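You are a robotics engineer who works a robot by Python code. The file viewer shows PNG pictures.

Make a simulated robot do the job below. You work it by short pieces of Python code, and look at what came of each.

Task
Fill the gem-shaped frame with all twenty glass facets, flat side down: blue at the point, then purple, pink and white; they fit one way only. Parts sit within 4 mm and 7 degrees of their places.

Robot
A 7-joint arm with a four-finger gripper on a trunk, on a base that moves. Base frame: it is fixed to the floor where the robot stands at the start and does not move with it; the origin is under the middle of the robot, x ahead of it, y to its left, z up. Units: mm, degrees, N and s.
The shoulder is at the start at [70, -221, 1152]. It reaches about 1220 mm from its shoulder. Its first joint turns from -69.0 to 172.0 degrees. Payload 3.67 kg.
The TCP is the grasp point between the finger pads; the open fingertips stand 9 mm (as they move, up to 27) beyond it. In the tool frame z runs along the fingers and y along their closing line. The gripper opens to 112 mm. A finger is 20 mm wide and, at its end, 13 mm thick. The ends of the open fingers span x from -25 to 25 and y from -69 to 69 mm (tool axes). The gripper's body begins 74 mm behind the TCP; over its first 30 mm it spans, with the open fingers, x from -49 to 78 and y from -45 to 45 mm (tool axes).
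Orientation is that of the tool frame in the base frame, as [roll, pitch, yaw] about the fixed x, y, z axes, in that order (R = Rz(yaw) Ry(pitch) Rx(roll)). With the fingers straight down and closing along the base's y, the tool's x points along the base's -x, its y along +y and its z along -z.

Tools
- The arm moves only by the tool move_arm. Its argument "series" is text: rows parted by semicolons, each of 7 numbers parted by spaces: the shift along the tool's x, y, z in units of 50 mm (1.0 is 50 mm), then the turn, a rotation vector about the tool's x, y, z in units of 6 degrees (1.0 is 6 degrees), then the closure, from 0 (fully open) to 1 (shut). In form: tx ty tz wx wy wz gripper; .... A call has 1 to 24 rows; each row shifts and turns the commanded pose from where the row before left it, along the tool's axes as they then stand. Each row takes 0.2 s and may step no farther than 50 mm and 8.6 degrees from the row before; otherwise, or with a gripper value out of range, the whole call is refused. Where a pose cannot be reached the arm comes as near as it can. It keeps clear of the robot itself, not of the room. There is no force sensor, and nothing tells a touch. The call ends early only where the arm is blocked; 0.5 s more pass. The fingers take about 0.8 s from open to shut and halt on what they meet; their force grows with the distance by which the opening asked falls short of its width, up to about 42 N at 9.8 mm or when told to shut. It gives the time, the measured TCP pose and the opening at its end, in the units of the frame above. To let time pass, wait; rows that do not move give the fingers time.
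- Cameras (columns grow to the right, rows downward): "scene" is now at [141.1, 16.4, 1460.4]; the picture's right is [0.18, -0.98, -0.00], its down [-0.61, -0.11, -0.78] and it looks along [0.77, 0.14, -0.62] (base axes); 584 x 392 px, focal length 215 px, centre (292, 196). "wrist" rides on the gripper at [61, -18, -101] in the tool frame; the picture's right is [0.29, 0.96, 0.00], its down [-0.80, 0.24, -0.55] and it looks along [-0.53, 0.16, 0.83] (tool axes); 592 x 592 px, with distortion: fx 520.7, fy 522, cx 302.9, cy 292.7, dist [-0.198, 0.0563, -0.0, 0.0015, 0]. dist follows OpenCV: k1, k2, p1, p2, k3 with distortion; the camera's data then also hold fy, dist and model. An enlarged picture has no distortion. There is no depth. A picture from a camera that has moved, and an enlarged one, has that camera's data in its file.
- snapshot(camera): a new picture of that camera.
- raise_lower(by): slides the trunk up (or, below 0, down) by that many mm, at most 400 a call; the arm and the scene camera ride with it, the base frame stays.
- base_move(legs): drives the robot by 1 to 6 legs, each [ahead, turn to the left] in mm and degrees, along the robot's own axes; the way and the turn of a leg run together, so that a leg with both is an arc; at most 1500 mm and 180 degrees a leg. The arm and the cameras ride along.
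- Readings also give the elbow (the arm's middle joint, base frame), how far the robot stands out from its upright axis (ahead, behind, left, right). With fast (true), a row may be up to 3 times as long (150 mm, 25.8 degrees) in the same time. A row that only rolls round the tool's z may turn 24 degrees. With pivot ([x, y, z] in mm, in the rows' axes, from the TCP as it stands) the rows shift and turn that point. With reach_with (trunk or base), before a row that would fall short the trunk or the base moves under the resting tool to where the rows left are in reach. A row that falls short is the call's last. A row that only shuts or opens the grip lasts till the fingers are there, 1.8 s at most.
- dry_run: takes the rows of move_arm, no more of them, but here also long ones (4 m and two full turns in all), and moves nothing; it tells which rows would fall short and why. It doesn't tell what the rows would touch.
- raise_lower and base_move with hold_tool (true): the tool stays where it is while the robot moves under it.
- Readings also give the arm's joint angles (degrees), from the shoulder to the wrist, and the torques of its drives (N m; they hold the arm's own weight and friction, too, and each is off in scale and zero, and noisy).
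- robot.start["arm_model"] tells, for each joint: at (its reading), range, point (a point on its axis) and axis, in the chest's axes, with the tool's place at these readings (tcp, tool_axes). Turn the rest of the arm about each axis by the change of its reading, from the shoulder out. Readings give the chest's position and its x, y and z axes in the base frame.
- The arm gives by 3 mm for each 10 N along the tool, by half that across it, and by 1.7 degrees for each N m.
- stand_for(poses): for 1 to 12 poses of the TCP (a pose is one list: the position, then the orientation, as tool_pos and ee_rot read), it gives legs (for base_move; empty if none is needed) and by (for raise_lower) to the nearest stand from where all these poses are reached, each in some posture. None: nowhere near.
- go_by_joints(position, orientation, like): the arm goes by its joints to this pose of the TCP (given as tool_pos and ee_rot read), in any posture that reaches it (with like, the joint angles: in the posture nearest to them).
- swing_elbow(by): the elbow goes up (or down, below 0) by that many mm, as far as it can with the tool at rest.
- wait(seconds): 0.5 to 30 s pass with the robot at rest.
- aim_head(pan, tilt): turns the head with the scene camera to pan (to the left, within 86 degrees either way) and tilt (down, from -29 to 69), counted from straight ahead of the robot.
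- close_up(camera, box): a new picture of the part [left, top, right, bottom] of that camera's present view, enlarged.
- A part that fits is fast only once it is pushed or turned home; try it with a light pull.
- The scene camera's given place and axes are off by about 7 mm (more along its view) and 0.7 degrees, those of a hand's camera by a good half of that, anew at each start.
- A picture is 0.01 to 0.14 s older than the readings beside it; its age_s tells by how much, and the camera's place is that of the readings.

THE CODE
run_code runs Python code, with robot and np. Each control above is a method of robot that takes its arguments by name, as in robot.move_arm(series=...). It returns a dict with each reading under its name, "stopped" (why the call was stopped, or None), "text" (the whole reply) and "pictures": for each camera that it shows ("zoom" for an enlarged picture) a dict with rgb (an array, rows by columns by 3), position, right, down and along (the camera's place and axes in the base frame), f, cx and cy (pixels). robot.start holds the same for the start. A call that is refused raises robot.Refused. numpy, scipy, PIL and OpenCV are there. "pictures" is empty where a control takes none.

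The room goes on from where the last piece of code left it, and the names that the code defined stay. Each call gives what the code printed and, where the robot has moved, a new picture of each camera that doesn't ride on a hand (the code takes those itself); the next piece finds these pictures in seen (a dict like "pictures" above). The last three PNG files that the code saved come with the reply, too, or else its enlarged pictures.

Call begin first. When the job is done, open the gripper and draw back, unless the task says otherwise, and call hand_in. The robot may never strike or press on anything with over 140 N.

Request:
begin()

```text
The code runs in /workdir/runs/start0.
t: 0.0
tool_pos: [499.5, -394.3, 1092.9]
ee_rot: [180.0, 0.0, -180.0]
width: 112.0
joint angles: [169.6, 0.2, -23.6, 130.0, 6.2, -40.5, -28.0]
joint torques: [21.98, -8.63, -1.72, -14.42, 0.03, -0.06, -0.03]
elbow: [197.1, -236.1, 1657.3]
trunk travel left (down, up): [-600.0, 240.0]
robot x, y, heading: [0.7, 1.8, -0.1]
stands out: [569.0, 280.0, 300.0, 473.0]
chest position: [0.2, -0.4, 1151.3]
chest axes: [[1.0, 0.0, -0.0001], [0.0, 1.0, 0.0003], [0.0001, -0.0003, 1.0]]
head pan, tilt: [10.5, 38.5]
at 0 s; pictures: scene
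```

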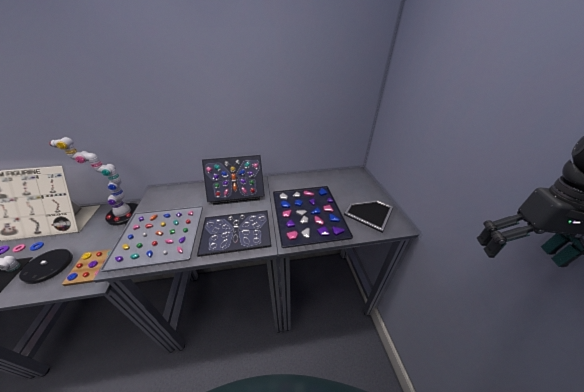

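```python
import json, time
print(robot.start.keys())
for k,v in robot.start.items():
    if k not in ('pictures',): print(k, v)
p=robot.start['pictures']['scene']
print({k:v for k,v in p.items() if k!='rgb'})
r=robot.close_up(camera='scene', box=[260,170,410,270])
print(r['text'])
r=robot.close_up(camera='scene', box=[335,185,405,245])
r=robot.snapshot(camera='wrist')
from PIL import Image
Image.fromarray(r['pictures']['wrist']['rgb']).save('w.png')
print({k:v for k,v in r['pictures']['wrist'].items() if k!='rgb'})
```

```text
dict_keys(['stopped', 'text', 't', 'tool_pos', 'ee_rot', 'width', 'joint angles', 'joint torques', 'elbow', 'trunk travel left (down, up)', 'robot x, y, heading', 'stands out', 'chest position', 'chest axes', 'head pan, tilt', 'pictures', 'arm_model'])
stopped None
text t: 0.0
tool_pos: [499.5, -394.3, 1092.9]
ee_rot: [180.0, 0.0, -180.0]
width: 112.0
joint angles: [169.6, 0.2, -23.6, 130.0, 6.2, -40.5, -28.0]
joint torques: [21.98, -8.63, -1.72, -14.42, 0.03, -0.06, -0.03]
elbow: [197.1, -236.1, 1657.3]
trunk travel left (down, up): [-600.0, 240.0]
robot x, y, heading: [0.7, 1.8, -0.1]
stands out: [569.0, 280.0, 300.0, 473.0]
chest position: [0.2, -0.4, 1151.3]
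chest axes: [[1.0, 0.0, -0.0001], [0.0, 1.0, 0.0003], [0.0001, -0.0003, 1.0]]
head pan, tilt: [10.5, 38.5]
t 0.0
tool_pos [499.5, -394.3, 1092.9]
ee_rot [180.0, 0.0, -180.0]
width 112.0
joint angles [169.6, 0.2, -23.6, 130.0, 6.2, -40.5, -28.0]
joint torques [21.98, -8.63, -1.72, -14.42, 0.03, -0.06, -0.03]
elbow [197.1, -236.1, 1657.3]
trunk travel left (down, up) [-600.0, 240.0]
robot x, y, heading [0.7, 1.8, -0.1]
stands out [569.0, 280.0, 300.0, 473.0]
chest position [0.2, -0.4, 1151.3]
chest axes [[1.0, 0.0, -0.0001], [0.0, 1.0, 0.0003], [0.0001, -0.0003, 1.0]]
head pan, tilt [10.5, 38.5]
arm_model {'at': [169.55, 0.19, -23.65, 129.96, 6.17, -40.54, -28.02], 'range': [[-66.0, 170.0], [-23.0, 147.0], [-147.0, 147.0], [2.0, 144.0], [-164.0, 164.0], [-115.0, 115.0], [-172.0, 172.0]], 'point': [[69.9, -135.8, 0.1], [69.9, -221.1, 0.2], [98.2, -221.5, 153.6], [197.1, -237.3, 505.4], [311.4, -293.7, 412.4], [498.8, -393.5, 164.4], [498.8, -393.5, 109.4]], 'axis': [[0.0, -1.0, 0.0003], [0.9834, -0.0001, -0.1813], [0.1813, -0.0029, 0.9834], [0.395, 0.916, -0.0701], [0.5739, -0.3056, -0.7598], [-0.4698, -0.8828, 0.0002], [0.0002, -0.0003, -1.0]], 'slides': [False, False, False, False, False, False, False], 'tcp': [498.8, -393.5, -57.1], 'tool_axes': [[-1.0, 0.0, -0.0002], [0.0, 1.0, -0.0003], [0.0002, -0.0003, -1.0]]}
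{'position': array([ 141.1,   16.4, 1460.4]), 'right': array([ 1.824e-01, -9.832e-01, -4.000e-04]), 'down': array([-0.6116, -0.1132, -0.783 ]), 'along': array([ 0.7699,  0.1431, -0.622 ]), 'f': 214.7, 'cx': 292.0, 'cy': 196.0, 'age_s': 0.033}
3.89 times; it has an f, cx and cy of its own
{'position': array([ 438.7, -412.8, 1195.8]), 'right': array([-2.865e-01,  9.581e-01,  5.000e-04]), 'down': array([0.7971, 0.2381, 0.5548]), 'along': array([ 0.5314,  0.1593, -0.8319]), 'f': 520.7, 'cx': 302.9, 'cy': 292.7, 'fy': 522.0, 'dist': array([-0.198 ,  0.0563, -0.    ,  0.0015,  0.    ]), 'model': 'radial', 'age_s': 0.039}
at 0 s; pictures: w.png
```

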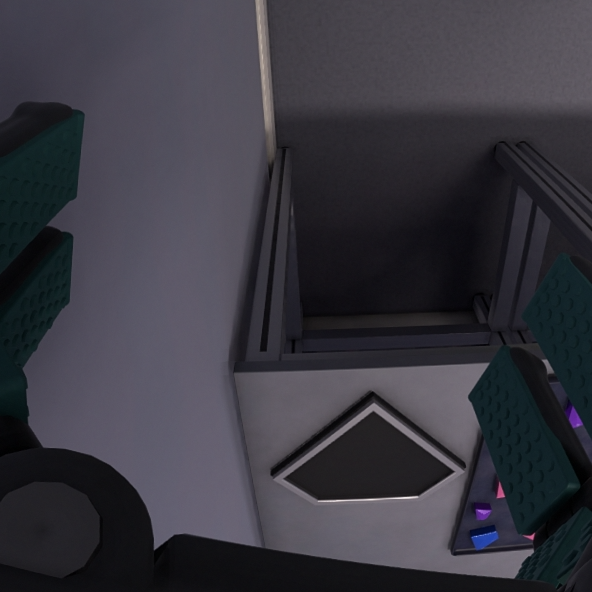

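```python
r=robot.close_up(camera='scene', box=[265,170,405,270])
z=r['pictures']['zoom']; print({k:v for k,v in z.items() if k!='rgb'}, z['rgb'].shape)
Image.fromarray(z['rgb']).save('a.png')
r=robot.close_up(camera='scene', box=[270,180,360,252])
z=r['pictures']['zoom']; print({k:v for k,v in z.items() if k!='rgb'}, z['rgb'].shape)
Image.fromarray(z['rgb']).save('b.png')
```

```text
{'position': array([ 141.1,   16.4, 1460.4]), 'right': array([ 1.824e-01, -9.832e-01, -4.000e-04]), 'down': array([-0.6116, -0.1132, -0.783 ]), 'along': array([ 0.7699,  0.1431, -0.622 ]), 'f': 841.7, 'cx': 123.4, 'cy': 101.9, 'age_s': 0.033} (392, 584, 3)
{'position': array([ 141.1,   16.4, 1460.4]), 'right': array([ 1.824e-01, -9.832e-01, -4.000e-04]), 'down': array([-0.6116, -0.1132, -0.783 ]), 'along': array([ 0.7699,  0.1431, -0.622 ]), 'f': 1169.0, 'cx': 166.8, 'cy': 87.1, 'age_s': 0.033} (392, 584, 3)
at 0 s; pictures: a.png, b.png
```

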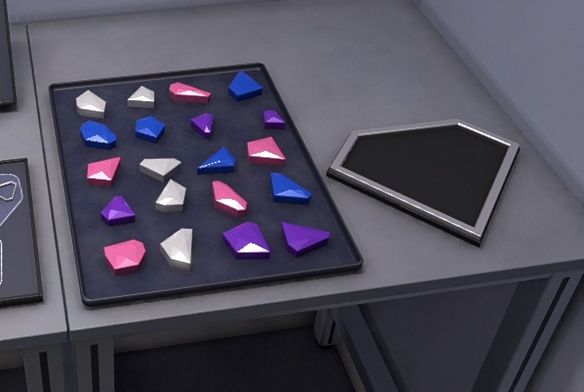

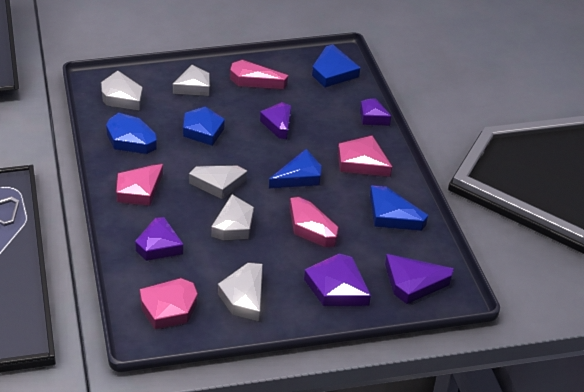

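```python
import cv2, os, pickle
from scipy.spatial.transform import Rotation as Rot
np.set_printoptions(precision=2, suppress=True, linewidth=160)
def camR(p):
    R=np.array([p['right'],p['down'],p['along']],float)
    u,s,vt=np.linalg.svd(R); return u@vt
def camK(p):
    return np.array([[p['f'],0,p['cx']],[0,p.get('fy',p['f']),p['cy']],[0,0,1.]])
def camD(p):
    return np.array(p['dist'],float) if 'dist' in p and p['dist'] is not None else np.zeros(5)
def rays(p,uv):
    uv=np.array(uv,float).reshape(-1,1,2)
    n=cv2.undistortPointsIter(uv,camK(p),camD(p),None,None,(3,50,1e-9)).reshape(-1,2)
    d=np.c_[n,np.ones(len(n))]@camR(p)
    return d/np.linalg.norm(d,axis=1,keepdims=True)
def onplane(p,uv,z):
    d=rays(p,uv); o=np.array(p['position'],float)
    return o+d*((z-o[2])/d[:,2])[:,None]
def proj(p,X):
    X=np.array(X,float).reshape(-1,3)
    c=(X-np.array(p['position']))@camR(p).T
    x=c[:,0]/c[:,2]; y=c[:,1]/c[:,2]
    k1,k2,p1,p2,k3=camD(p)
    r2=x*x+y*y; f=1+k1*r2+k2*r2*r2+k3*r2**3
    xd=x*f+2*p1*x*y+p2*(r2+2*x*x); yd=y*f+p1*(r2+2*y*y)+2*p2*x*y
    K=camK(p)
    return np.c_[xd*K[0,0]+K[0,2], yd*K[1,1]+K[1,2]]
def tri(obs):
    A=np.zeros((3,3));b=np.zeros(3)
    for p,uv in obs:
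        d=rays(p,uv)[0]; M=np.eye(3)-np.outer(d,d); A+=M; b+=M@np.array(p['position'])
    X=np.linalg.solve(A,b)
    return X,[proj(p,X)[0]-uv for p,uv in obs]
w0=robot.snapshot(camera='wrist')['pictures']['wrist']
za=robot.close_up(camera='scene', box=[265,170,405,270])['pictures']['zoom']
for a,b in [((373,396),(481,237)),((463,467),(329,170)),((274,473),(519,146)),((317,502),(459,120)),((419,498),(357,132))]:
    print(tri([(w0,a),(za,b)]))
s0=robot.start['pictures']['scene']
for uv in [(418,236),(365,167),(277,257),(102,279)]:
    print(onplane(s0,uv,750))
print(onplane(za,[(50,86),(263,64),(362,265),(83,303)],760))
print(onplane(s0,[(375,315),(400,385)],0))
```

```text
(array([ 783.09, -235.09,  817.35]), [array([-0.17,  1.54]), array([0.01, 1.56])])
(array([866.87, -84.26, 812.26]), [array([ 0.2 , -1.37]), array([ 0.17, -1.45])])
(array([ 939.77, -299.13,  814.7 ]), [array([-0.39,  1.65]), array([-0.3 ,  1.69])])
(array([ 971.51, -235.3 ,  820.39]), [array([-0.04,  0.18]), array([-0.04,  0.18])])
(array([ 929.02, -115.6 ,  820.25]), [array([ 0.14, -0.77]), array([ 0.14, -0.81])])
[[ 846.76 -404.44  750.  ]]
[[1399.26 -225.66  750.  ]]
[[631.85 167.51 750.  ]]
[[426.97 761.45 750.  ]]
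[[1024.15  282.83  760.  ]
 [1128.99   -1.38  760.  ]
 [ 777.44 -126.22  760.  ]
 [ 673.48  157.71  760.  ]]
[[ 834.4  -398.08    0.  ]
 [ 501.02 -485.96    0.  ]]
at 0 s; pictures: 008_zoom.png
```

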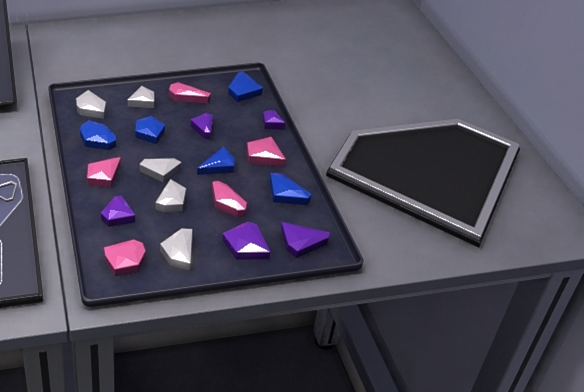

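```python
def save(img,name):
    Image.fromarray(np.ascontiguousarray(img)).save(name)
ims=[]
for pan,tilt in [(60,55),(-45,45),(0,69)]:
    r=robot.aim_head(pan=pan,tilt=tilt)
    p=robot.snapshot(camera='scene')['pictures']['scene']; ims.append(p['rgb'])
save(np.vstack(ims),'a.png')
robot.aim_head(pan=-49,tilt=32)
z=robot.close_up(camera='scene',box=[192,120,392,254])['pictures']['zoom']
save(z['rgb'],'b.png')
print(r['text'])
```

```text
t: 5.3
tool_pos: [499.5, -394.3, 1092.9]
ee_rot: [180.0, 0.0, -180.0]
width: 112.0
joint angles: [169.6, 0.2, -23.6, 130.0, 6.2, -40.5, -28.0]
joint torques: [21.9, -7.99, -1.64, -14.6, -0.03, -0.09, -0.03]
elbow: [197.1, -236.1, 1657.3]
trunk travel left (down, up): [-600.0, 240.0]
robot x, y, heading: [0.7, 1.8, -0.1]
stands out: [569.0, 280.0, 300.0, 473.0]
chest position: [0.2, -0.4, 1151.3]
chest axes: [[1.0, 0.0, -0.0001], [0.0, 1.0, 0.0003], [0.0001, -0.0003, 1.0]]
head pan, tilt: [-0.1, 68.7]
at 7 s; pictures: scene, a.png, b.png
```

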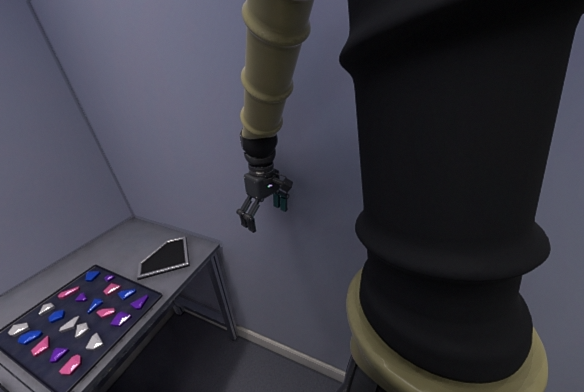

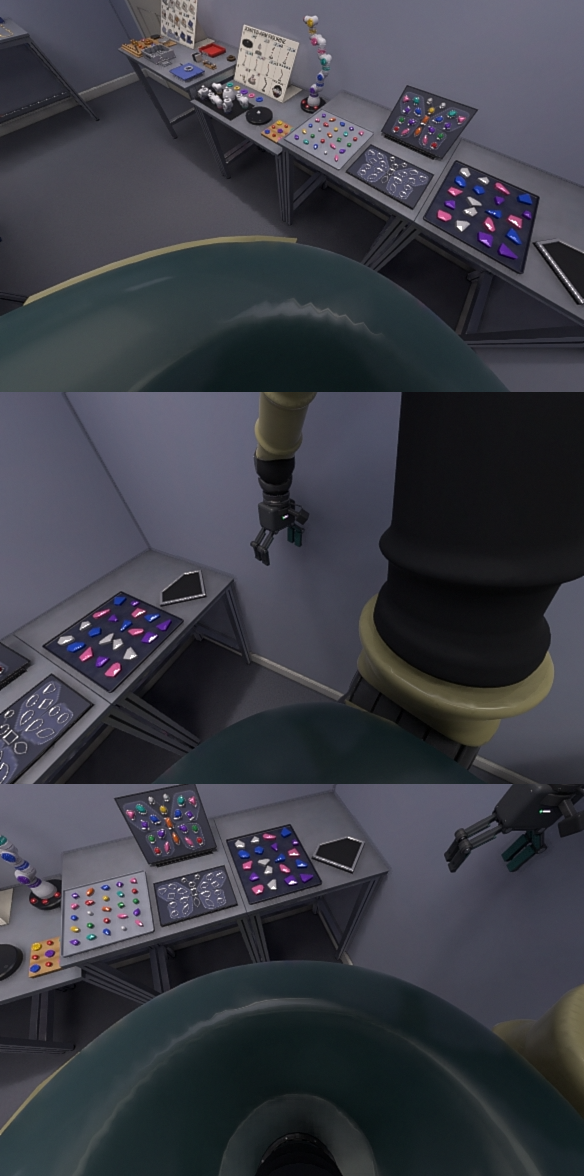

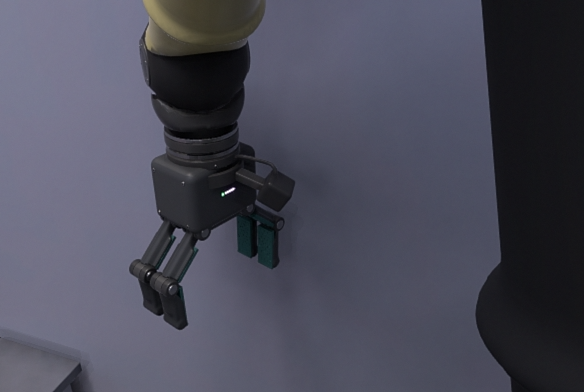

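```python
robot.aim_head(pan=-25,tilt=48)
r=robot.base_move(legs=[[0,20.5],[150,0]])
print(r['text'])
```

```text
t: 11.1
tool_pos: [746.4, -140.6, 1094.4]
ee_rot: [-180.0, 0.0, -159.4]
width: 112.0
joint angles: [169.5, 0.2, -23.7, 129.9, 6.1, -40.6, -28.0]
joint torques: [21.9, -8.44, -1.71, -14.12, 0.01, 0.03, -0.06]
elbow: [407.2, -104.4, 1656.1]
trunk travel left (down, up): [-600.0, 240.0]
robot x, y, heading: [141.0, 53.8, 20.7]
stands out: [568.0, 280.0, 300.0, 473.0]
chest position: [138.1, 52.5, 1151.8]
chest axes: [[0.9354, 0.3535, 0.0005], [-0.3535, 0.9354, 0.0002], [-0.0004, -0.0004, 1.0]]
head pan, tilt: [-25.0, 48.0]
at 11 s; pictures: scene
```

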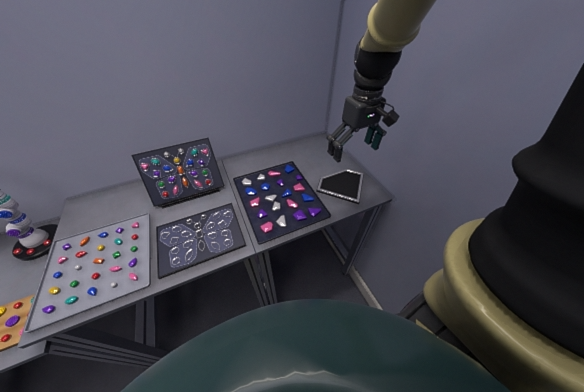

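```python
YAW=20.6
RW=Rot.from_euler('z',YAW,degrees=True).as_matrix()  # W->base
def toW(p):
    q=dict(p)
    for k in ('position','right','down','along'): q[k]=RW.T@np.array(p[k],float)
    return q
def poseW(r):
    return RW.T@np.array(r['tool_pos'],float), RW.T@Rot.from_euler('xyz',r['ee_rot'],degrees=True).as_matrix()
def Rz(a): return Rot.from_euler('z',a,degrees=True).as_matrix()
def Ry(a): return Rot.from_euler('y',a,degrees=True).as_matrix()
def Rx(a): return Rot.from_euler('x',a,degrees=True).as_matrix()
R0=np.diag([-1.,1,-1])
def Rdown(yaw=0,tilt=0,roll=0):
    # yaw about world z; tilt about tool y (positive: fingers point towards tool +x); roll about tool x
    return Rz(yaw)@R0@Ry(tilt)@Rx(roll)
class S: pass
st=S(); st.p,st.R=poseW(r); st.g=0.0; st.last=r
st.log=[]
def mkrows(p0,R0_,p1,R1,g,step=40,astep=7.5,g0=None):
    rv=Rot.from_matrix(R0_.T@R1).as_rotvec()
    n=int(max(1,np.ceil(np.linalg.norm(p1-p0)/step-1e-6),np.ceil(np.degrees(np.linalg.norm(rv))/astep-1e-6)))
    rows=[];R=R0_.copy()
    for i in range(n):
        t=R.T@((p1-p0)/n)/50; w=np.degrees(rv/n)/6
        gg=g if g0 is None else g0+(g-g0)*(i+1)/n
        rows.append(list(t)+list(w)+[gg]); R=R@Rot.from_rotvec(rv/n).as_matrix()
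    return rows
def ser(rows): return '; '.join(' '.join('%.5f'%x for x in r) for r in rows)
def run(rows):
    for i in range(0,len(rows),24):
        r=robot.move_arm(series=ser(rows[i:i+24])); st.last=r
        if r['stopped']:
            print('STOPPED',r['text']); st.p,st.R=poseW(r); raise RuntimeError('stopped')
    return r
def perr(r=None):
    p,R=poseW(r or st.last)
    return p-st.p, np.degrees(Rot.from_matrix(R@st.R.T).as_rotvec())
def go(p=None,R=None,g=None,step=40,astep=7.5,v=True,ramp=False):
    p=st.p.copy() if p is None else np.array(p,float); R=st.R if R is None else R; g=st.g if g is None else g
    rows=mkrows(st.p,st.R,p,R,g,step,astep,st.g if ramp else None)
    st.g=g
    r=run(rows); st.p=p; st.R=R
    e,ea=perr(); st.log.append((p.copy(),R.copy(),e,ea,r['joint angles'],r['joint torques']))
    if v: print('at',p,'err',e,ea,'w',r['width'],'q',r['joint angles'])
    return r
def dry(p,R):
    rv=np.degrees(Rot.from_matrix(st.R.T@R).as_rotvec())/6; t=st.R.T@(np.array(p)-st.p)/50
    return robot.dry_run(series=ser([list(t)+list(rv)+[st.g]]))['text']
def snap(cam='wrist'):
    r=robot.snapshot(camera=cam); p=toW(r['pictures'][cam]); p['tp']=st.p.copy(); p['tR']=st.R.copy(); return p
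def zoom(box,cam='wrist'):
    r=robot.close_up(camera=cam,box=[float(x) for x in box]); p=toW(r['pictures']['zoom']); p['tp']=st.p.copy(); p['tR']=st.R.copy(); return p
print(st.p,st.R)
w=snap(); 
CR=camR(w)@st.R  # rows: cam axes in tool frame
CP=st.R.T@(w['position']-st.p)
print(CR,CP)
save(w['rgb'],'a.png')
print(dry([800,-230,1050],Rdown(0,25)))
```

```text
[ 649.21 -394.22 1094.4 ] [[-1.  0.  0.]
 [ 0.  1. -0.]
 [ 0. -0. -1.]]
[[ 0.29  0.96 -0.  ]
 [-0.8   0.24 -0.55]
 [-0.53  0.16  0.83]] [  61.61  -18.4  -102.1 ]
every row is in reach
at 11 s; pictures: scene, a.png
```

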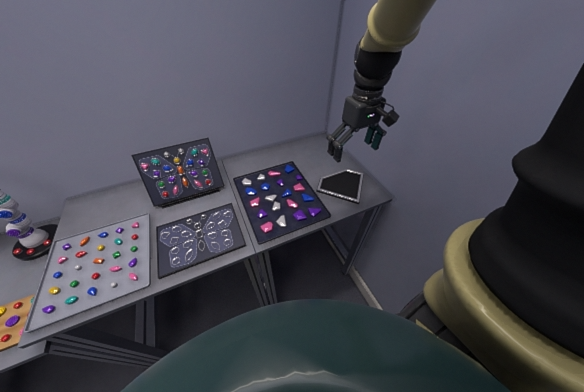

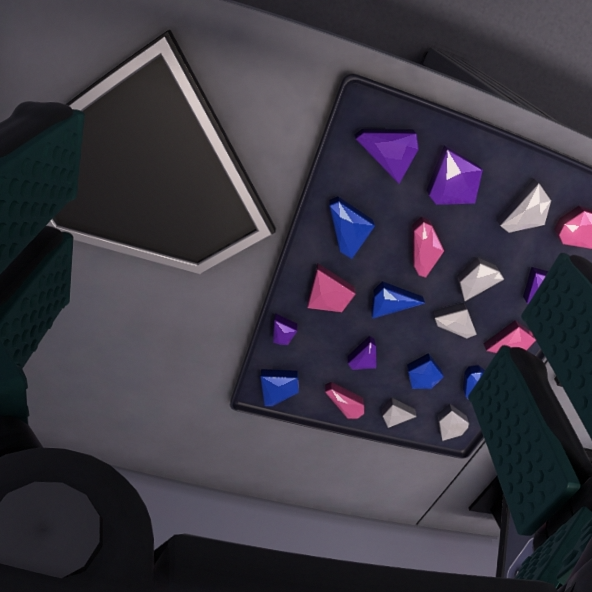

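```python
CP=np.array([61.,-18.3,-101.4])
def campose(c,yaw=0,look=None):
    c=np.array(c,float)
    al=np.array([0,0,-1.]) if look is None else (np.array(look,float)-c)/np.linalg.norm(np.array(look,float)-c)
    rt=Rz(yaw)@np.array([0,1.,0]); rt=rt-al*(rt@al); rt/=np.linalg.norm(rt); dn=np.cross(al,rt)
    R=np.array([rt,dn,al]).T@CR
    return c-R@CP,R
p,R=campose([830,-225,1250]); print(p,R, dry(p,R))
r=go(p,R)
w=snap(); save(w['rgb'],'a.png'); views=[w]
print(w['position'],w['along'])
```

```text
[ 826.71 -225.13 1130.3 ] [[-0.8   0.24 -0.55]
 [ 0.29  0.96 -0.  ]
 [ 0.53 -0.16 -0.83]] every row is in reach
at [ 826.71 -225.13 1130.3 ] err [1.06 2.13 1.2 ] [-0.18  0.19 -0.1 ] w 112.0 q [145.1, -10.8, -11.7, 91.7, 10.7, -89.6, 5.1]
[ 831.96 -222.65 1251.  ] [-0.01 -0.   -1.  ]
at 13 s; pictures: scene, a.png
```

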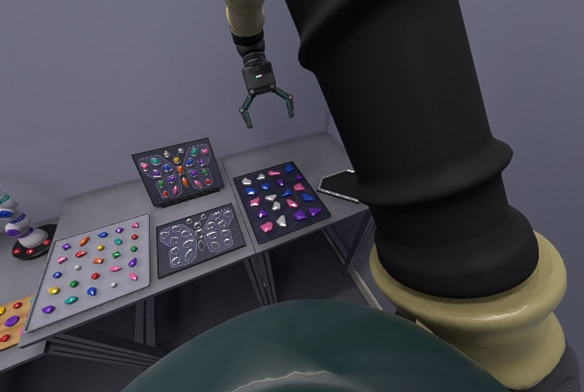

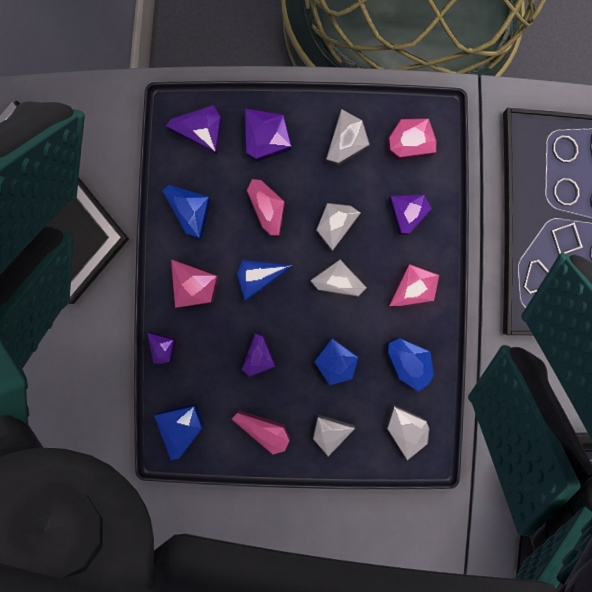

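```python
z1=zoom([150,90,310,250]); save(z1['rgb'],'a.png')
z2=zoom([295,90,455,250]); save(z2['rgb'],'b.png')
z3=zoom([135,320,305,490]); save(z3['rgb'],'c.png')
print(z1['rgb'].shape,{k:v for k,v in z1.items() if k!='rgb'})
```

```text
(592, 592, 3) {'position': array([ 831.96, -222.65, 1251.  ]), 'right': array([-0.,  1., -0.]), 'down': array([ 1.  ,  0.  , -0.01]), 'along': array([-0.01, -0.  , -1.  ]), 'f': 1813.4, 'cx': 563.8, 'cy': 740.4, 'age_s': 0.055, 'tp': array([ 826.71, -225.13, 1130.3 ]), 'tR': array([[-0.8 ,  0.24, -0.55],
       [ 0.29,  0.96, -0.  ],
       [ 0.53, -0.16, -0.83]])}
at 13 s; pictures: a.png, b.png, c.png
```

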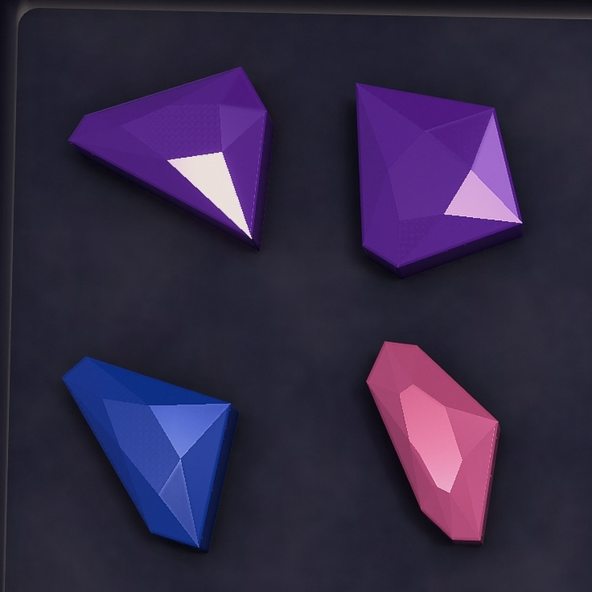

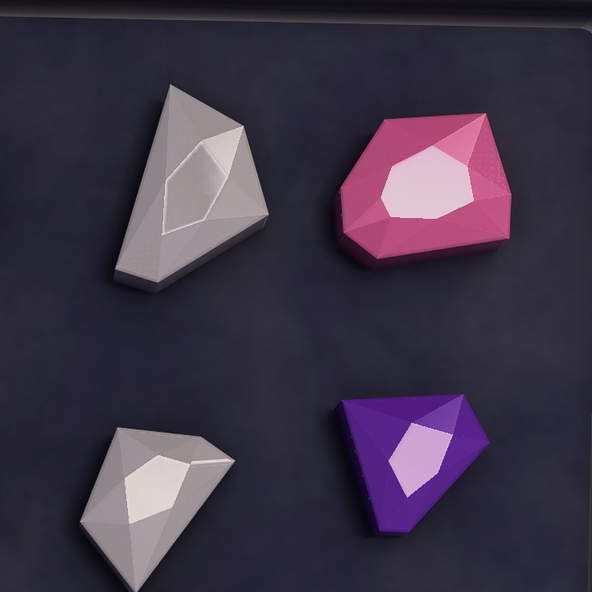

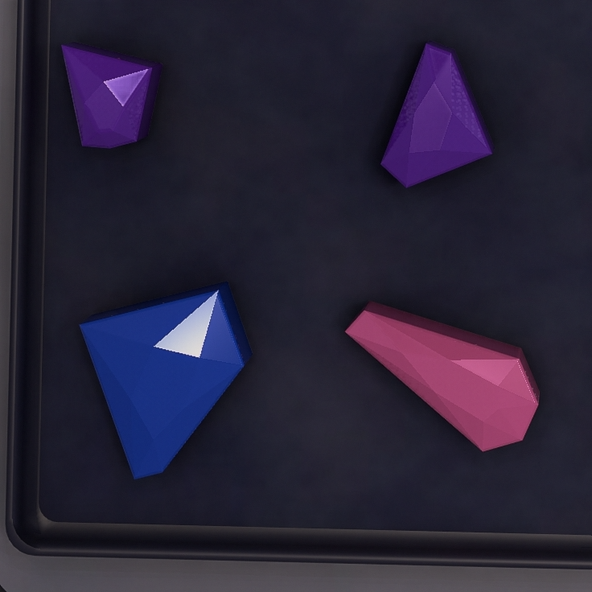

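```python
uv=[(198,128),(266,132),(347,136),(412,137),(188,209),(266,207),(337,222),(410,211),(193,284),(258,277),(339,280),(415,286),(160,348),(258,356),(336,361),(411,362),(178,430),(263,432),(332,435),(407,432)]
col='PPWKBKWPKBWKPPBBBKWW'
P0=onplane(views[0],uv,822); print(P0)
def zoomat(X,half_mm,p=None):
    # zoom on world point using predicted camera
    cam=dict(position=st.p+st.R@CP, f=520.7,fy=522.,cx=302.9,cy=292.7,dist=[-0.198,0.0563,0,0.0015,0])
    Rc=CR@st.R.T; cam['right'],cam['down'],cam['along']=Rc
    u=proj(cam,X)[0]; d=(np.array(X)-cam['position'])@Rc[2]; h=max(half_mm/d*520,20)
    x0=np.clip(u[0]-h,0,592-2*h); y0=np.clip(u[1]-h,0,592-2*h)
    return zoom([x0,y0,x0+2*h,y0+2*h])
top={};topw={}
order=[0,1,2,3,7,6,5,4,8,9,10,11,15,14,13,12,16,17,18,19]
for i in order[:8]:
    p,R=campose([P0[i,0],P0[i,1],1100])
    t=dry(p,R)
    if 'every row' not in t: print(i,t); continue
    go(p,R)
    topw[i]=snap(); top[i]=zoomat(P0[i],45)
def sheet(ims,n=4,s=None):
    ims=[cv2.resize(i,(s,s),interpolation=cv2.INTER_AREA) if s else i for i in ims]
    while len(ims)%n: ims.append(np.zeros_like(ims[0]))
    return np.vstack([np.hstack(ims[i:i+n]) for i in range(0,len(ims),n)])
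save(sheet([top[i]['rgb'] for i in sorted(top)],4,300),'a.png')
```

```text
[[ 689.94 -313.66  822.  ]
 [ 694.57 -255.49  822.  ]
 [ 698.09 -187.3   822.  ]
 [ 698.04 -132.06  822.  ]
 [ 759.69 -320.66  822.  ]
 [ 758.65 -254.94  822.  ]
 [ 771.2  -196.06  822.  ]
 [ 761.52 -134.94  822.  ]
 [ 822.45 -315.76  822.  ]
 [ 816.7  -261.32  822.  ]
 [ 819.14 -194.47  822.  ]
 [ 823.98 -131.17  822.  ]
 [ 876.01 -344.21  822.  ]
 [ 881.89 -261.35  822.  ]
 [ 885.89 -196.84  822.  ]
 [ 887.06 -134.26  822.  ]
 [ 945.5  -329.83  822.  ]
 [ 945.8  -257.54  822.  ]
 [ 948.15 -199.87  822.  ]
 [ 946.29 -136.74  822.  ]]
at [ 686.66 -313.79  980.3 ] err [2.7  3.08 2.9 ] [ 0.02  0.01 -0.06] w 112.0 q [144.0, -6.0, -15.2, 115.1, 7.2, -64.5, -1.3]
at [ 691.28 -255.62  980.3 ] err [0.04 3.57 0.9 ] [-0.14  0.06  0.04] w 112.0 q [144.7, -9.4, -10.5, 115.6, 10.4, -64.9, 2.0]
at [ 694.8  -187.43  980.3 ] err [-1.75  0.54 -0.2 ] [-0.06  0.03  0.09] w 112.0 q [145.4, -10.8, -3.7, 115.3, 11.9, -65.1, 8.1]
at [ 694.75 -132.19  980.3 ] err [-3.4   1.59 -4.  ] [-0.14  0.06  0.04] w 112.0 q [145.9, -11.4, 2.7, 114.7, 12.4, -65.0, 14.5]
at [ 758.23 -135.07  980.3 ] err [-3.39  4.54 -2.9 ] [ 0.09  0.19 -0.06] w 112.0 q [141.4, -10.6, 1.2, 105.3, 11.2, -70.0, 15.1]
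at [ 767.91 -196.19  980.3 ] err [-2.2   3.35  1.4 ] [ 0.14  0.07 -0.02] w 112.0 q [140.7, -6.8, -2.9, 104.7, 7.8, -70.3, 12.0]
at [ 755.36 -255.07  980.3 ] err [-2.22  0.94 -0.8 ] [ 0.14  0.07 -0.12] w 112.0 q [141.0, -3.4, -6.8, 106.4, 4.4, -68.9, 8.8]
at [ 756.4  -320.79  980.3 ] err [-1.7   1.44 -1.9 ] [0.22 0.04 0.03] w 112.0 q [140.3, 0.5, -11.1, 105.3, 1.0, -68.9, 5.4]
at 21 s; pictures: scene, a.png
```

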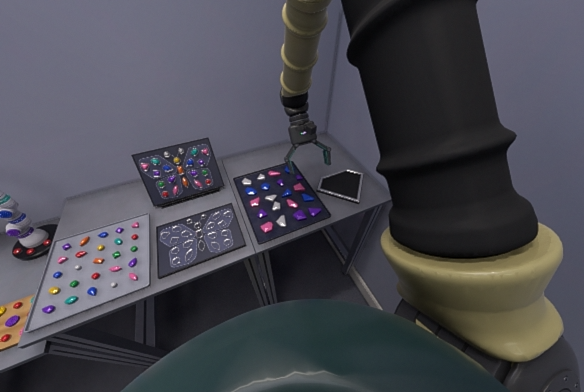

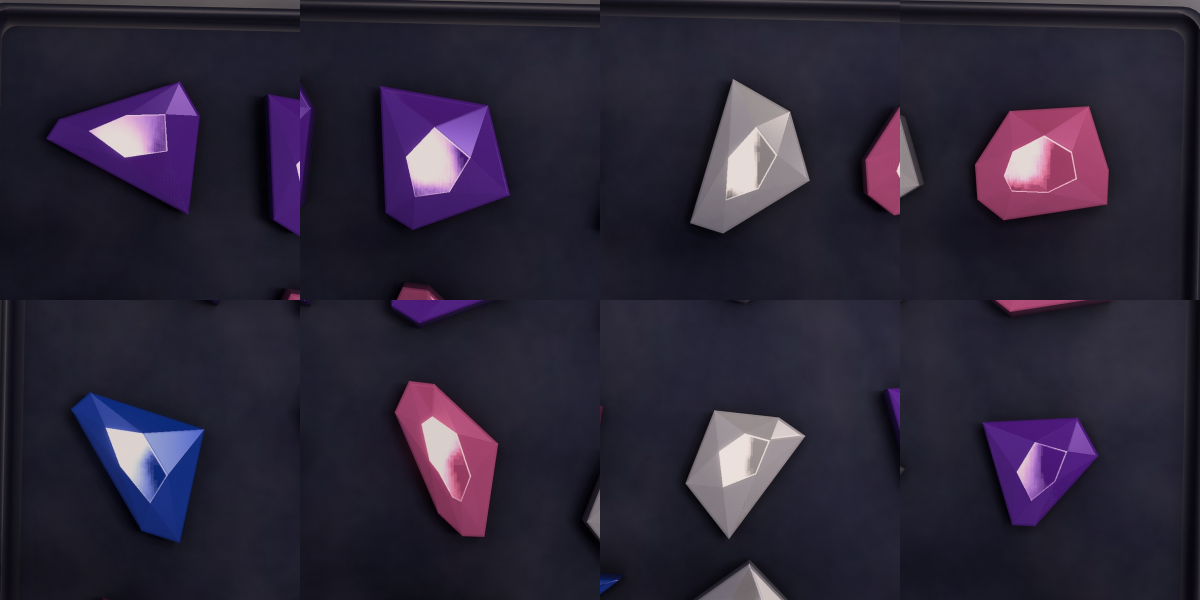

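```python
for i in order[:8]:
    w=topw[i]; print(i, w['position']-(w['tp']+w['tR']@CP), top[i]['position']-w['position'])
for k in range(4):
    r=robot.wait(seconds=0.5); print(perr(r), r['joint angles'], r['chest position'], r['robot x, y, heading'], r['trunk travel left (down, up)'])
    w=snap(); print('  cam',w['position']-(w['tp']+w['tR']@CP))
z=zoomat(P0[4],45)
a=cv2.cvtColor(top[4]['rgb'],cv2.COLOR_RGB2GRAY).astype(np.float32); b=cv2.cvtColor(z['rgb'],cv2.COLOR_RGB2GRAY).astype(np.float32)
print(cv2.phaseCorrelate(a,b), z['f'])
```

```text
0 [2.02 2.5  2.3 ] [0. 0. 0.]
1 [-0.02  3.51  1.1 ] [0. 0. 0.]
2 [-1.48 -0.08 -0.3 ] [0. 0. 0.]
3 [-2.84  4.29 -3.3 ] [0. 0. 0.]
7 [-2.62  5.55 -2.4 ] [0. 0. 0.]
6 [-2.01  1.38 -0.1 ] [0. 0. 0.]
5 [-1.27 -1.   -0.4 ] [0. 0. 0.]
4 [-0.67  0.   -1.7 ] [0. 0. 0.]
(array([-1.75,  1.03, -1.6 ]), array([ 0.02,  0.01, -0.06])) [140.4, 0.4, -11.1, 105.3, 1.0, -68.8, 5.5] [138.4, 52.7, 1151.9] [140.7, 53.7, 20.7] [-600.0, 240.0]
  cam [-1.03 -0.08 -3.1 ]
(array([-1.75,  1.03, -1.7 ]), array([0.02, 0.01, 0.04])) [140.4, 0.3, -11.1, 105.3, 1.0, -68.8, 5.5] [138.5, 52.6, 1151.9] [140.7, 53.7, 20.7] [-600.0, 240.0]
  cam [-0.97 -0.21 -3.1 ]
(array([-1.66,  0.99, -1.7 ]), array([0.02, 0.01, 0.04])) [140.4, 0.3, -11.1, 105.3, 1.0, -68.8, 5.5] [138.5, 52.5, 1151.9] [140.7, 53.7, 20.7] [-600.0, 240.0]
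  cam [-0.93 -0.11 -3.2 ]
(array([-1.75,  1.03, -1.7 ]), array([0.02, 0.01, 0.04])) [140.4, 0.3, -11.1, 105.3, 1.0, -68.8, 5.5] [138.5, 52.5, 1151.9] [140.7, 53.7, 20.7] [-600.0, 240.0]
  cam [-0.93 -0.11 -3.2 ]
((6.895154663800724, -0.910063373880007), 0.9612605865478515) 1811.3
at 23 s; pictures: scene, 072_zoom.png
```

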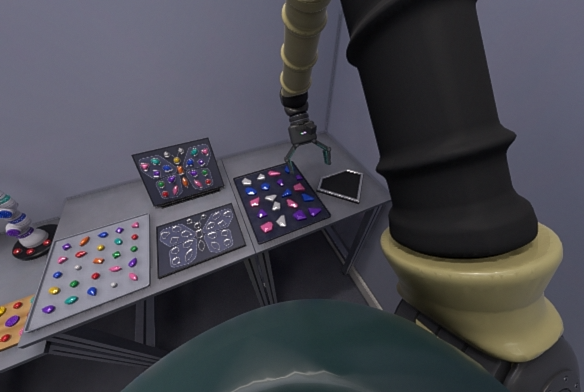

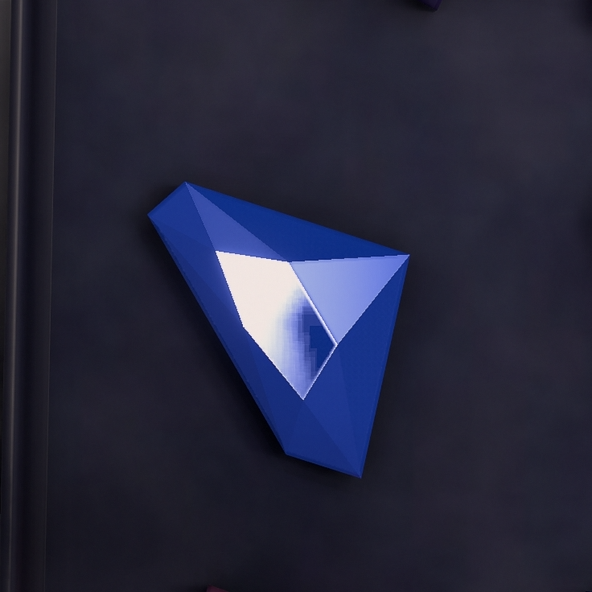

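```python
def settle(t=1.0):
    r=robot.wait(seconds=t); st.last=r; return r
rd={}
for i in order:
    p,R=campose([P0[i,0],P0[i,1],1100])
    t=dry(p,R)
    if 'every row' not in t: print(i,t); continue
    go(p,R,v=False); e0=perr()[0]; r=settle(1.0); rd[i]=r
    topw[i]=snap(); top[i]=zoomat(P0[i],45); w=topw[i]
    print(i,e0,perr()[0],perr()[1],w['position']-(w['tp']+w['tR']@CP),r['chest position'],r['trunk travel left (down, up)'])
save(sheet([top[i]['rgb'] for i in sorted(top)],4,300),'a.png')
```

```text
0 [-0.28  3.66 -0.6 ] [-0.47  3.73 -0.5 ] [0.02 0.01 0.04] [-0.16  2.68  0.1 ] [139.4, 52.4, 1152.7] [-600.0, 240.0]
1 [-1.63  1.1   0.6 ] [-1.73  1.14  0.7 ] [0.02 0.01 0.04] [-2.72  0.57  0.6 ] [139.4, 52.5, 1152.7] [-600.0, 240.0]
2 [-1.6   2.62 -0.9 ] [-1.64  2.53 -0.8 ] [-0.01 -0.09 -0.06] [-1.68  1.39 -1.6 ] [139.4, 52.5, 1152.7] [-600.0, 240.0]
3 [-1.34 -0.04 -1.5 ] [-1.16 -0.43 -1.6 ] [-0.01 -0.09 -0.06] [ 0.22 -0.07 -2.4 ] [139.4, 52.6, 1152.7] [-600.0, 240.0]
7 [ 2.41 -0.2  -1.1 ] [ 2.13 -0.1  -1.2 ] [0.02 0.01 0.04] [ 2.16 -0.2  -0.9 ] [140.0, 52.5, 1152.1] [-600.0, 240.0]
6 [-0.19  1.31 -0.2 ] [-0.27  1.66 -0.1 ] [ 0.06  0.1  -0.16] [ 0.74  1.3  -1.8 ] [140.0, 52.5, 1152.1] [-600.0, 240.0]
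5 [ 0.31  1.7  -1.2 ] [ 0.15  1.54 -0.5 ] [-0.01 -0.09 -0.16] [-0.23  0.64 -0.7 ] [140.0, 52.4, 1152.1] [-600.0, 240.0]
4 [ 2.01  5.06 -0.2 ] [ 1.78  4.72 -0.3 ] [-0.01 -0.09 -0.06] [ 2.01  4.02 -0.1 ] [140.1, 52.3, 1152.1] [-600.0, 240.0]
8 [ 0.45  3.55 -0.6 ] [ 0.45  3.55 -0.6 ] [0.02 0.01 0.14] [-0.49  2.   -0.6 ] [140.1, 52.4, 1152.1] [-600.0, 240.0]
9 [0.88 1.75 0.9 ] [1.07 1.68 0.7 ] [-0.02  0.13  0.09] [ 0.85  1.78 -0.4 ] [140.0, 52.4, 1152.1] [-600.0, 240.0]
10 [-0.39  2.51  0.7 ] [-0.22  2.98  0.7 ] [-0.06  0.03  0.09] [1.22 0.64 0.2 ] [140.0, 52.5, 1152.1] [-600.0, 240.0]
11 [ 0.9   3.56 -1.2 ] [ 1.04  3.08 -1.1 ] [ 0.1  -0.02  0.08] [ 1.54  2.81 -1.  ] [139.4, 52.1, 1151.7] [-600.0, 240.0]
15 [2.45 1.26 2.2 ] [2.18 1.69 2.2 ] [ 0.06  0.1  -0.06] [1.69 1.89 1.7 ] [139.4, 52.2, 1151.7] [-600.0, 240.0]
14 [-0.12  4.14  2.3 ] [-0.13  3.83  2.3 ] [ 0.02  0.01 -0.06] [-1.13  1.55  1.3 ] [139.4, 52.1, 1151.7] [-600.0, 240.0]
13 [-1.5   4.87  0.8 ] [-1.87  5.01  0.3 ] [ 0.1  -0.02 -0.12] [-2.36  3.83  1.  ] [139.4, 52.1, 1151.7] [-600.0, 240.0]
12 [ 0.59  0.92 -1.9 ] [ 0.22  0.52 -1.9 ] [0.02 0.01 0.14] [-0.74  1.76 -2.4 ] [139.4, 52.0, 1151.7] [-600.0, 240.0]
16 [-2.16  0.12 -1.5 ] [-2.29  0.07 -1.6 ] [0.02 0.01 0.04] [-1.  -0.4 -2.3] [139.4, 52.1, 1151.7] [-600.0, 240.0]
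17 [-3.21  0.01  0.7 ] [-3.26  0.14  0.7 ] [-0.06  0.03  0.19] [-1.73 -0.52  1.5 ] [139.4, 52.1, 1151.7] [-600.0, 240.0]
18 [-1.67  2.42  0.5 ] [-1.39  2.31  0.5 ] [-0.06  0.03  0.19] [-0.56  2.34  0.2 ] [139.5, 52.1, 1151.7] [-600.0, 240.0]
19 [ 0.43  1.9  -0.6 ] [ 0.43  1.9  -0.5 ] [-0.06  0.03  0.19] [ 0.64  0.56 -1.2 ] [139.4, 52.2, 1151.7] [-600.0, 240.0]
at 61 s; pictures: scene, a.png
```

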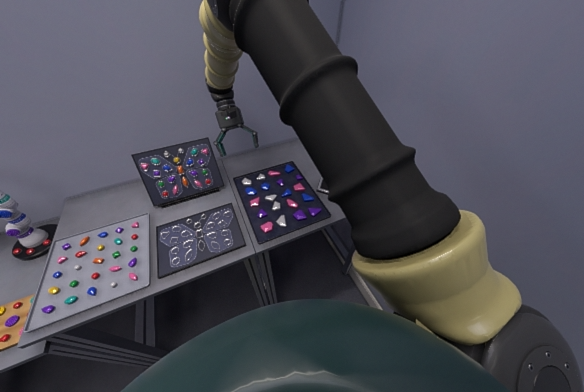

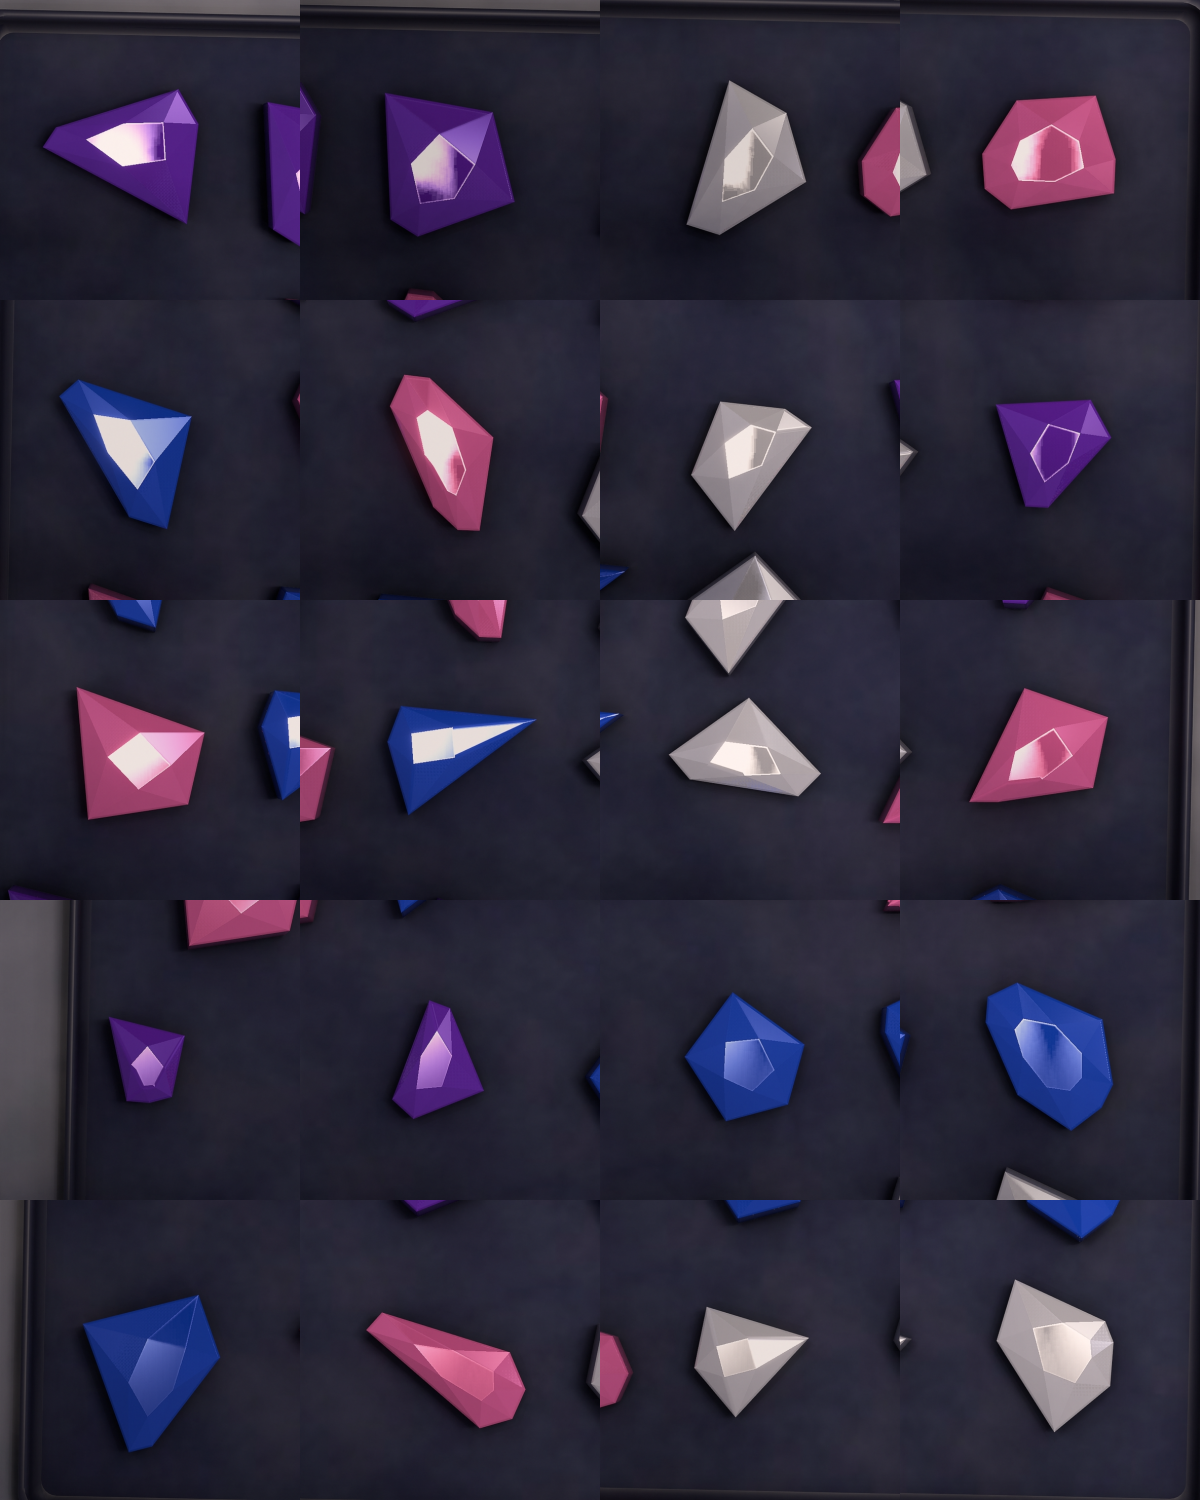

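```python
fv=[]
p,R=campose([750,-490,1130]); print(dry(p,R))
go([800,-300,1010],R); go(p,R); settle()
w=snap(); fv.append(w); save(w['rgb'],'a.png')
z=zoom([85,80,505,500]); fv.append(z); save(z['rgb'],'b.png')
```

```text
every row is in reach
at [ 800. -300. 1010.] err [-3.33  1.09  2.7 ] [0.02 0.01 0.14] w 112.0 q [140.4, -0.6, -9.3, 99.1, 1.7, -75.2, 7.3]
at [ 746.71 -490.13 1010.3 ] err [-2.2   0.15  0.6 ] [-0.06  0.03  0.19] w 112.0 q [141.7, 10.3, -21.3, 99.6, -8.2, -72.5, -2.9]
at 66 s; pictures: scene, a.png, b.png
```

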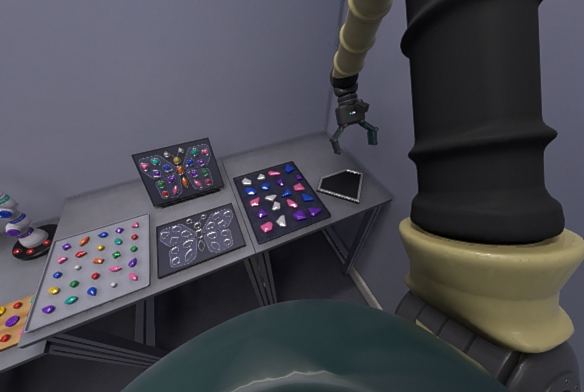

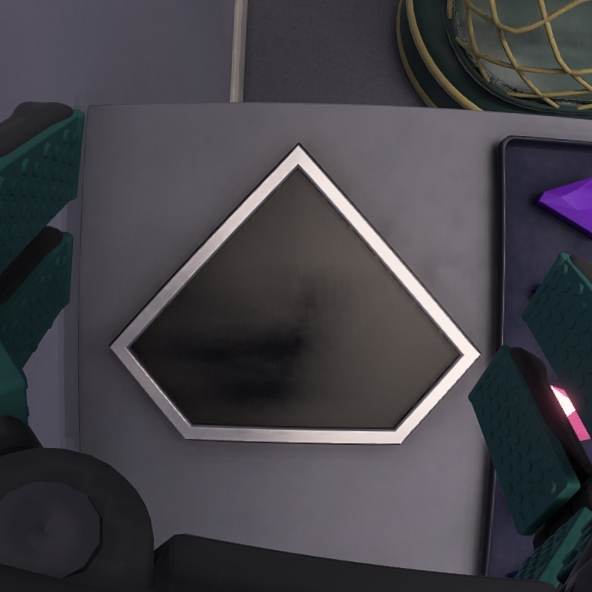

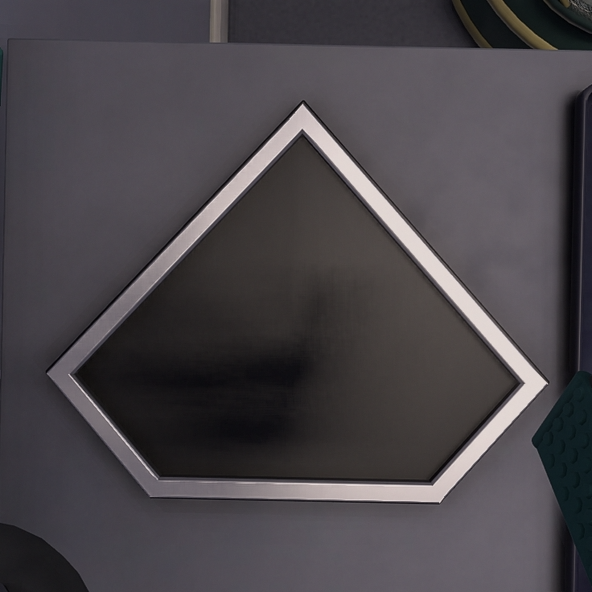

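```python
print(onplane(fv[1],[(228,2),(228,42),(210,2),(210,42)],0), onplane(fv[1],[(8,40),(2,330),(590,51)],808))
FC=np.array([755,-492,818.])
def vertpose(X,yaw,h):
    # tool vertical, camera axis through X, TCP h above X
    R=Rdown(yaw); al=R@CR[2]; c=X-al*((h-CP[2])/-al[2]); return c-R@CP,R
for yaw,h in [(-16,190),(-60,170),(-106,150),(-150,170)]:
    p,R=vertpose(FC,yaw,h); t=dry(p,R); print(p,t)
    if 'every row' not in t: continue
    go(p,R); settle(); w=snap(); fv.append(w); fv.append(zoom([85,80,505,500]))
save(sheet([f['rgb'] for f in fv[3::2]],2),'a.png')
```

```text
[[ 253.31 -623.42    0.  ]
 [ 319.49 -623.48    0.  ]
 [ 253.28 -653.19    0.  ]
 [ 319.46 -653.24    0.  ]] [[ 624.5  -632.37  808.  ]
 [ 761.32 -635.26  808.  ]
 [ 629.95 -357.74  808.  ]]
[ 624.32 -493.99 1008.  ] every row is in reach
at [ 624.32 -493.99 1008.  ] err [0.02 2.07 1.5 ] [ 0.07 -0.12  0.  ] w 112.0 q [165.6, 15.3, -30.1, 129.5, -10.7, -30.6, -7.7]
[ 669.34 -411.78  988.  ] every row is in reach
at [ 669.34 -411.78  988.  ] err [-0.09  2.12  1.3 ] [0.04 0.14 0.1 ] w 112.0 q [157.0, 3.1, -24.3, 129.9, 14.2, -28.6, 23.9]
[ 753.39 -388.    968.  ] every row is in reach
at [ 753.39 -388.    968.  ] err [2.31 3.1  0.6 ] [-0.32 -0.01  0.1 ] w 112.0 q [145.8, -7.3, -25.9, 120.4, 35.4, -35.6, 57.6]
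[ 835.22 -406.34  988.  ] every row is in reach
at [ 835.22 -406.34  988.  ] err [1.14 0.42 0.5 ] [-0.22 -0.01  0.1 ] w 112.0 q [137.9, -13.0, -34.0, 108.3, 43.5, -48.0, 98.1]
at 78 s; pictures: scene, a.png
```

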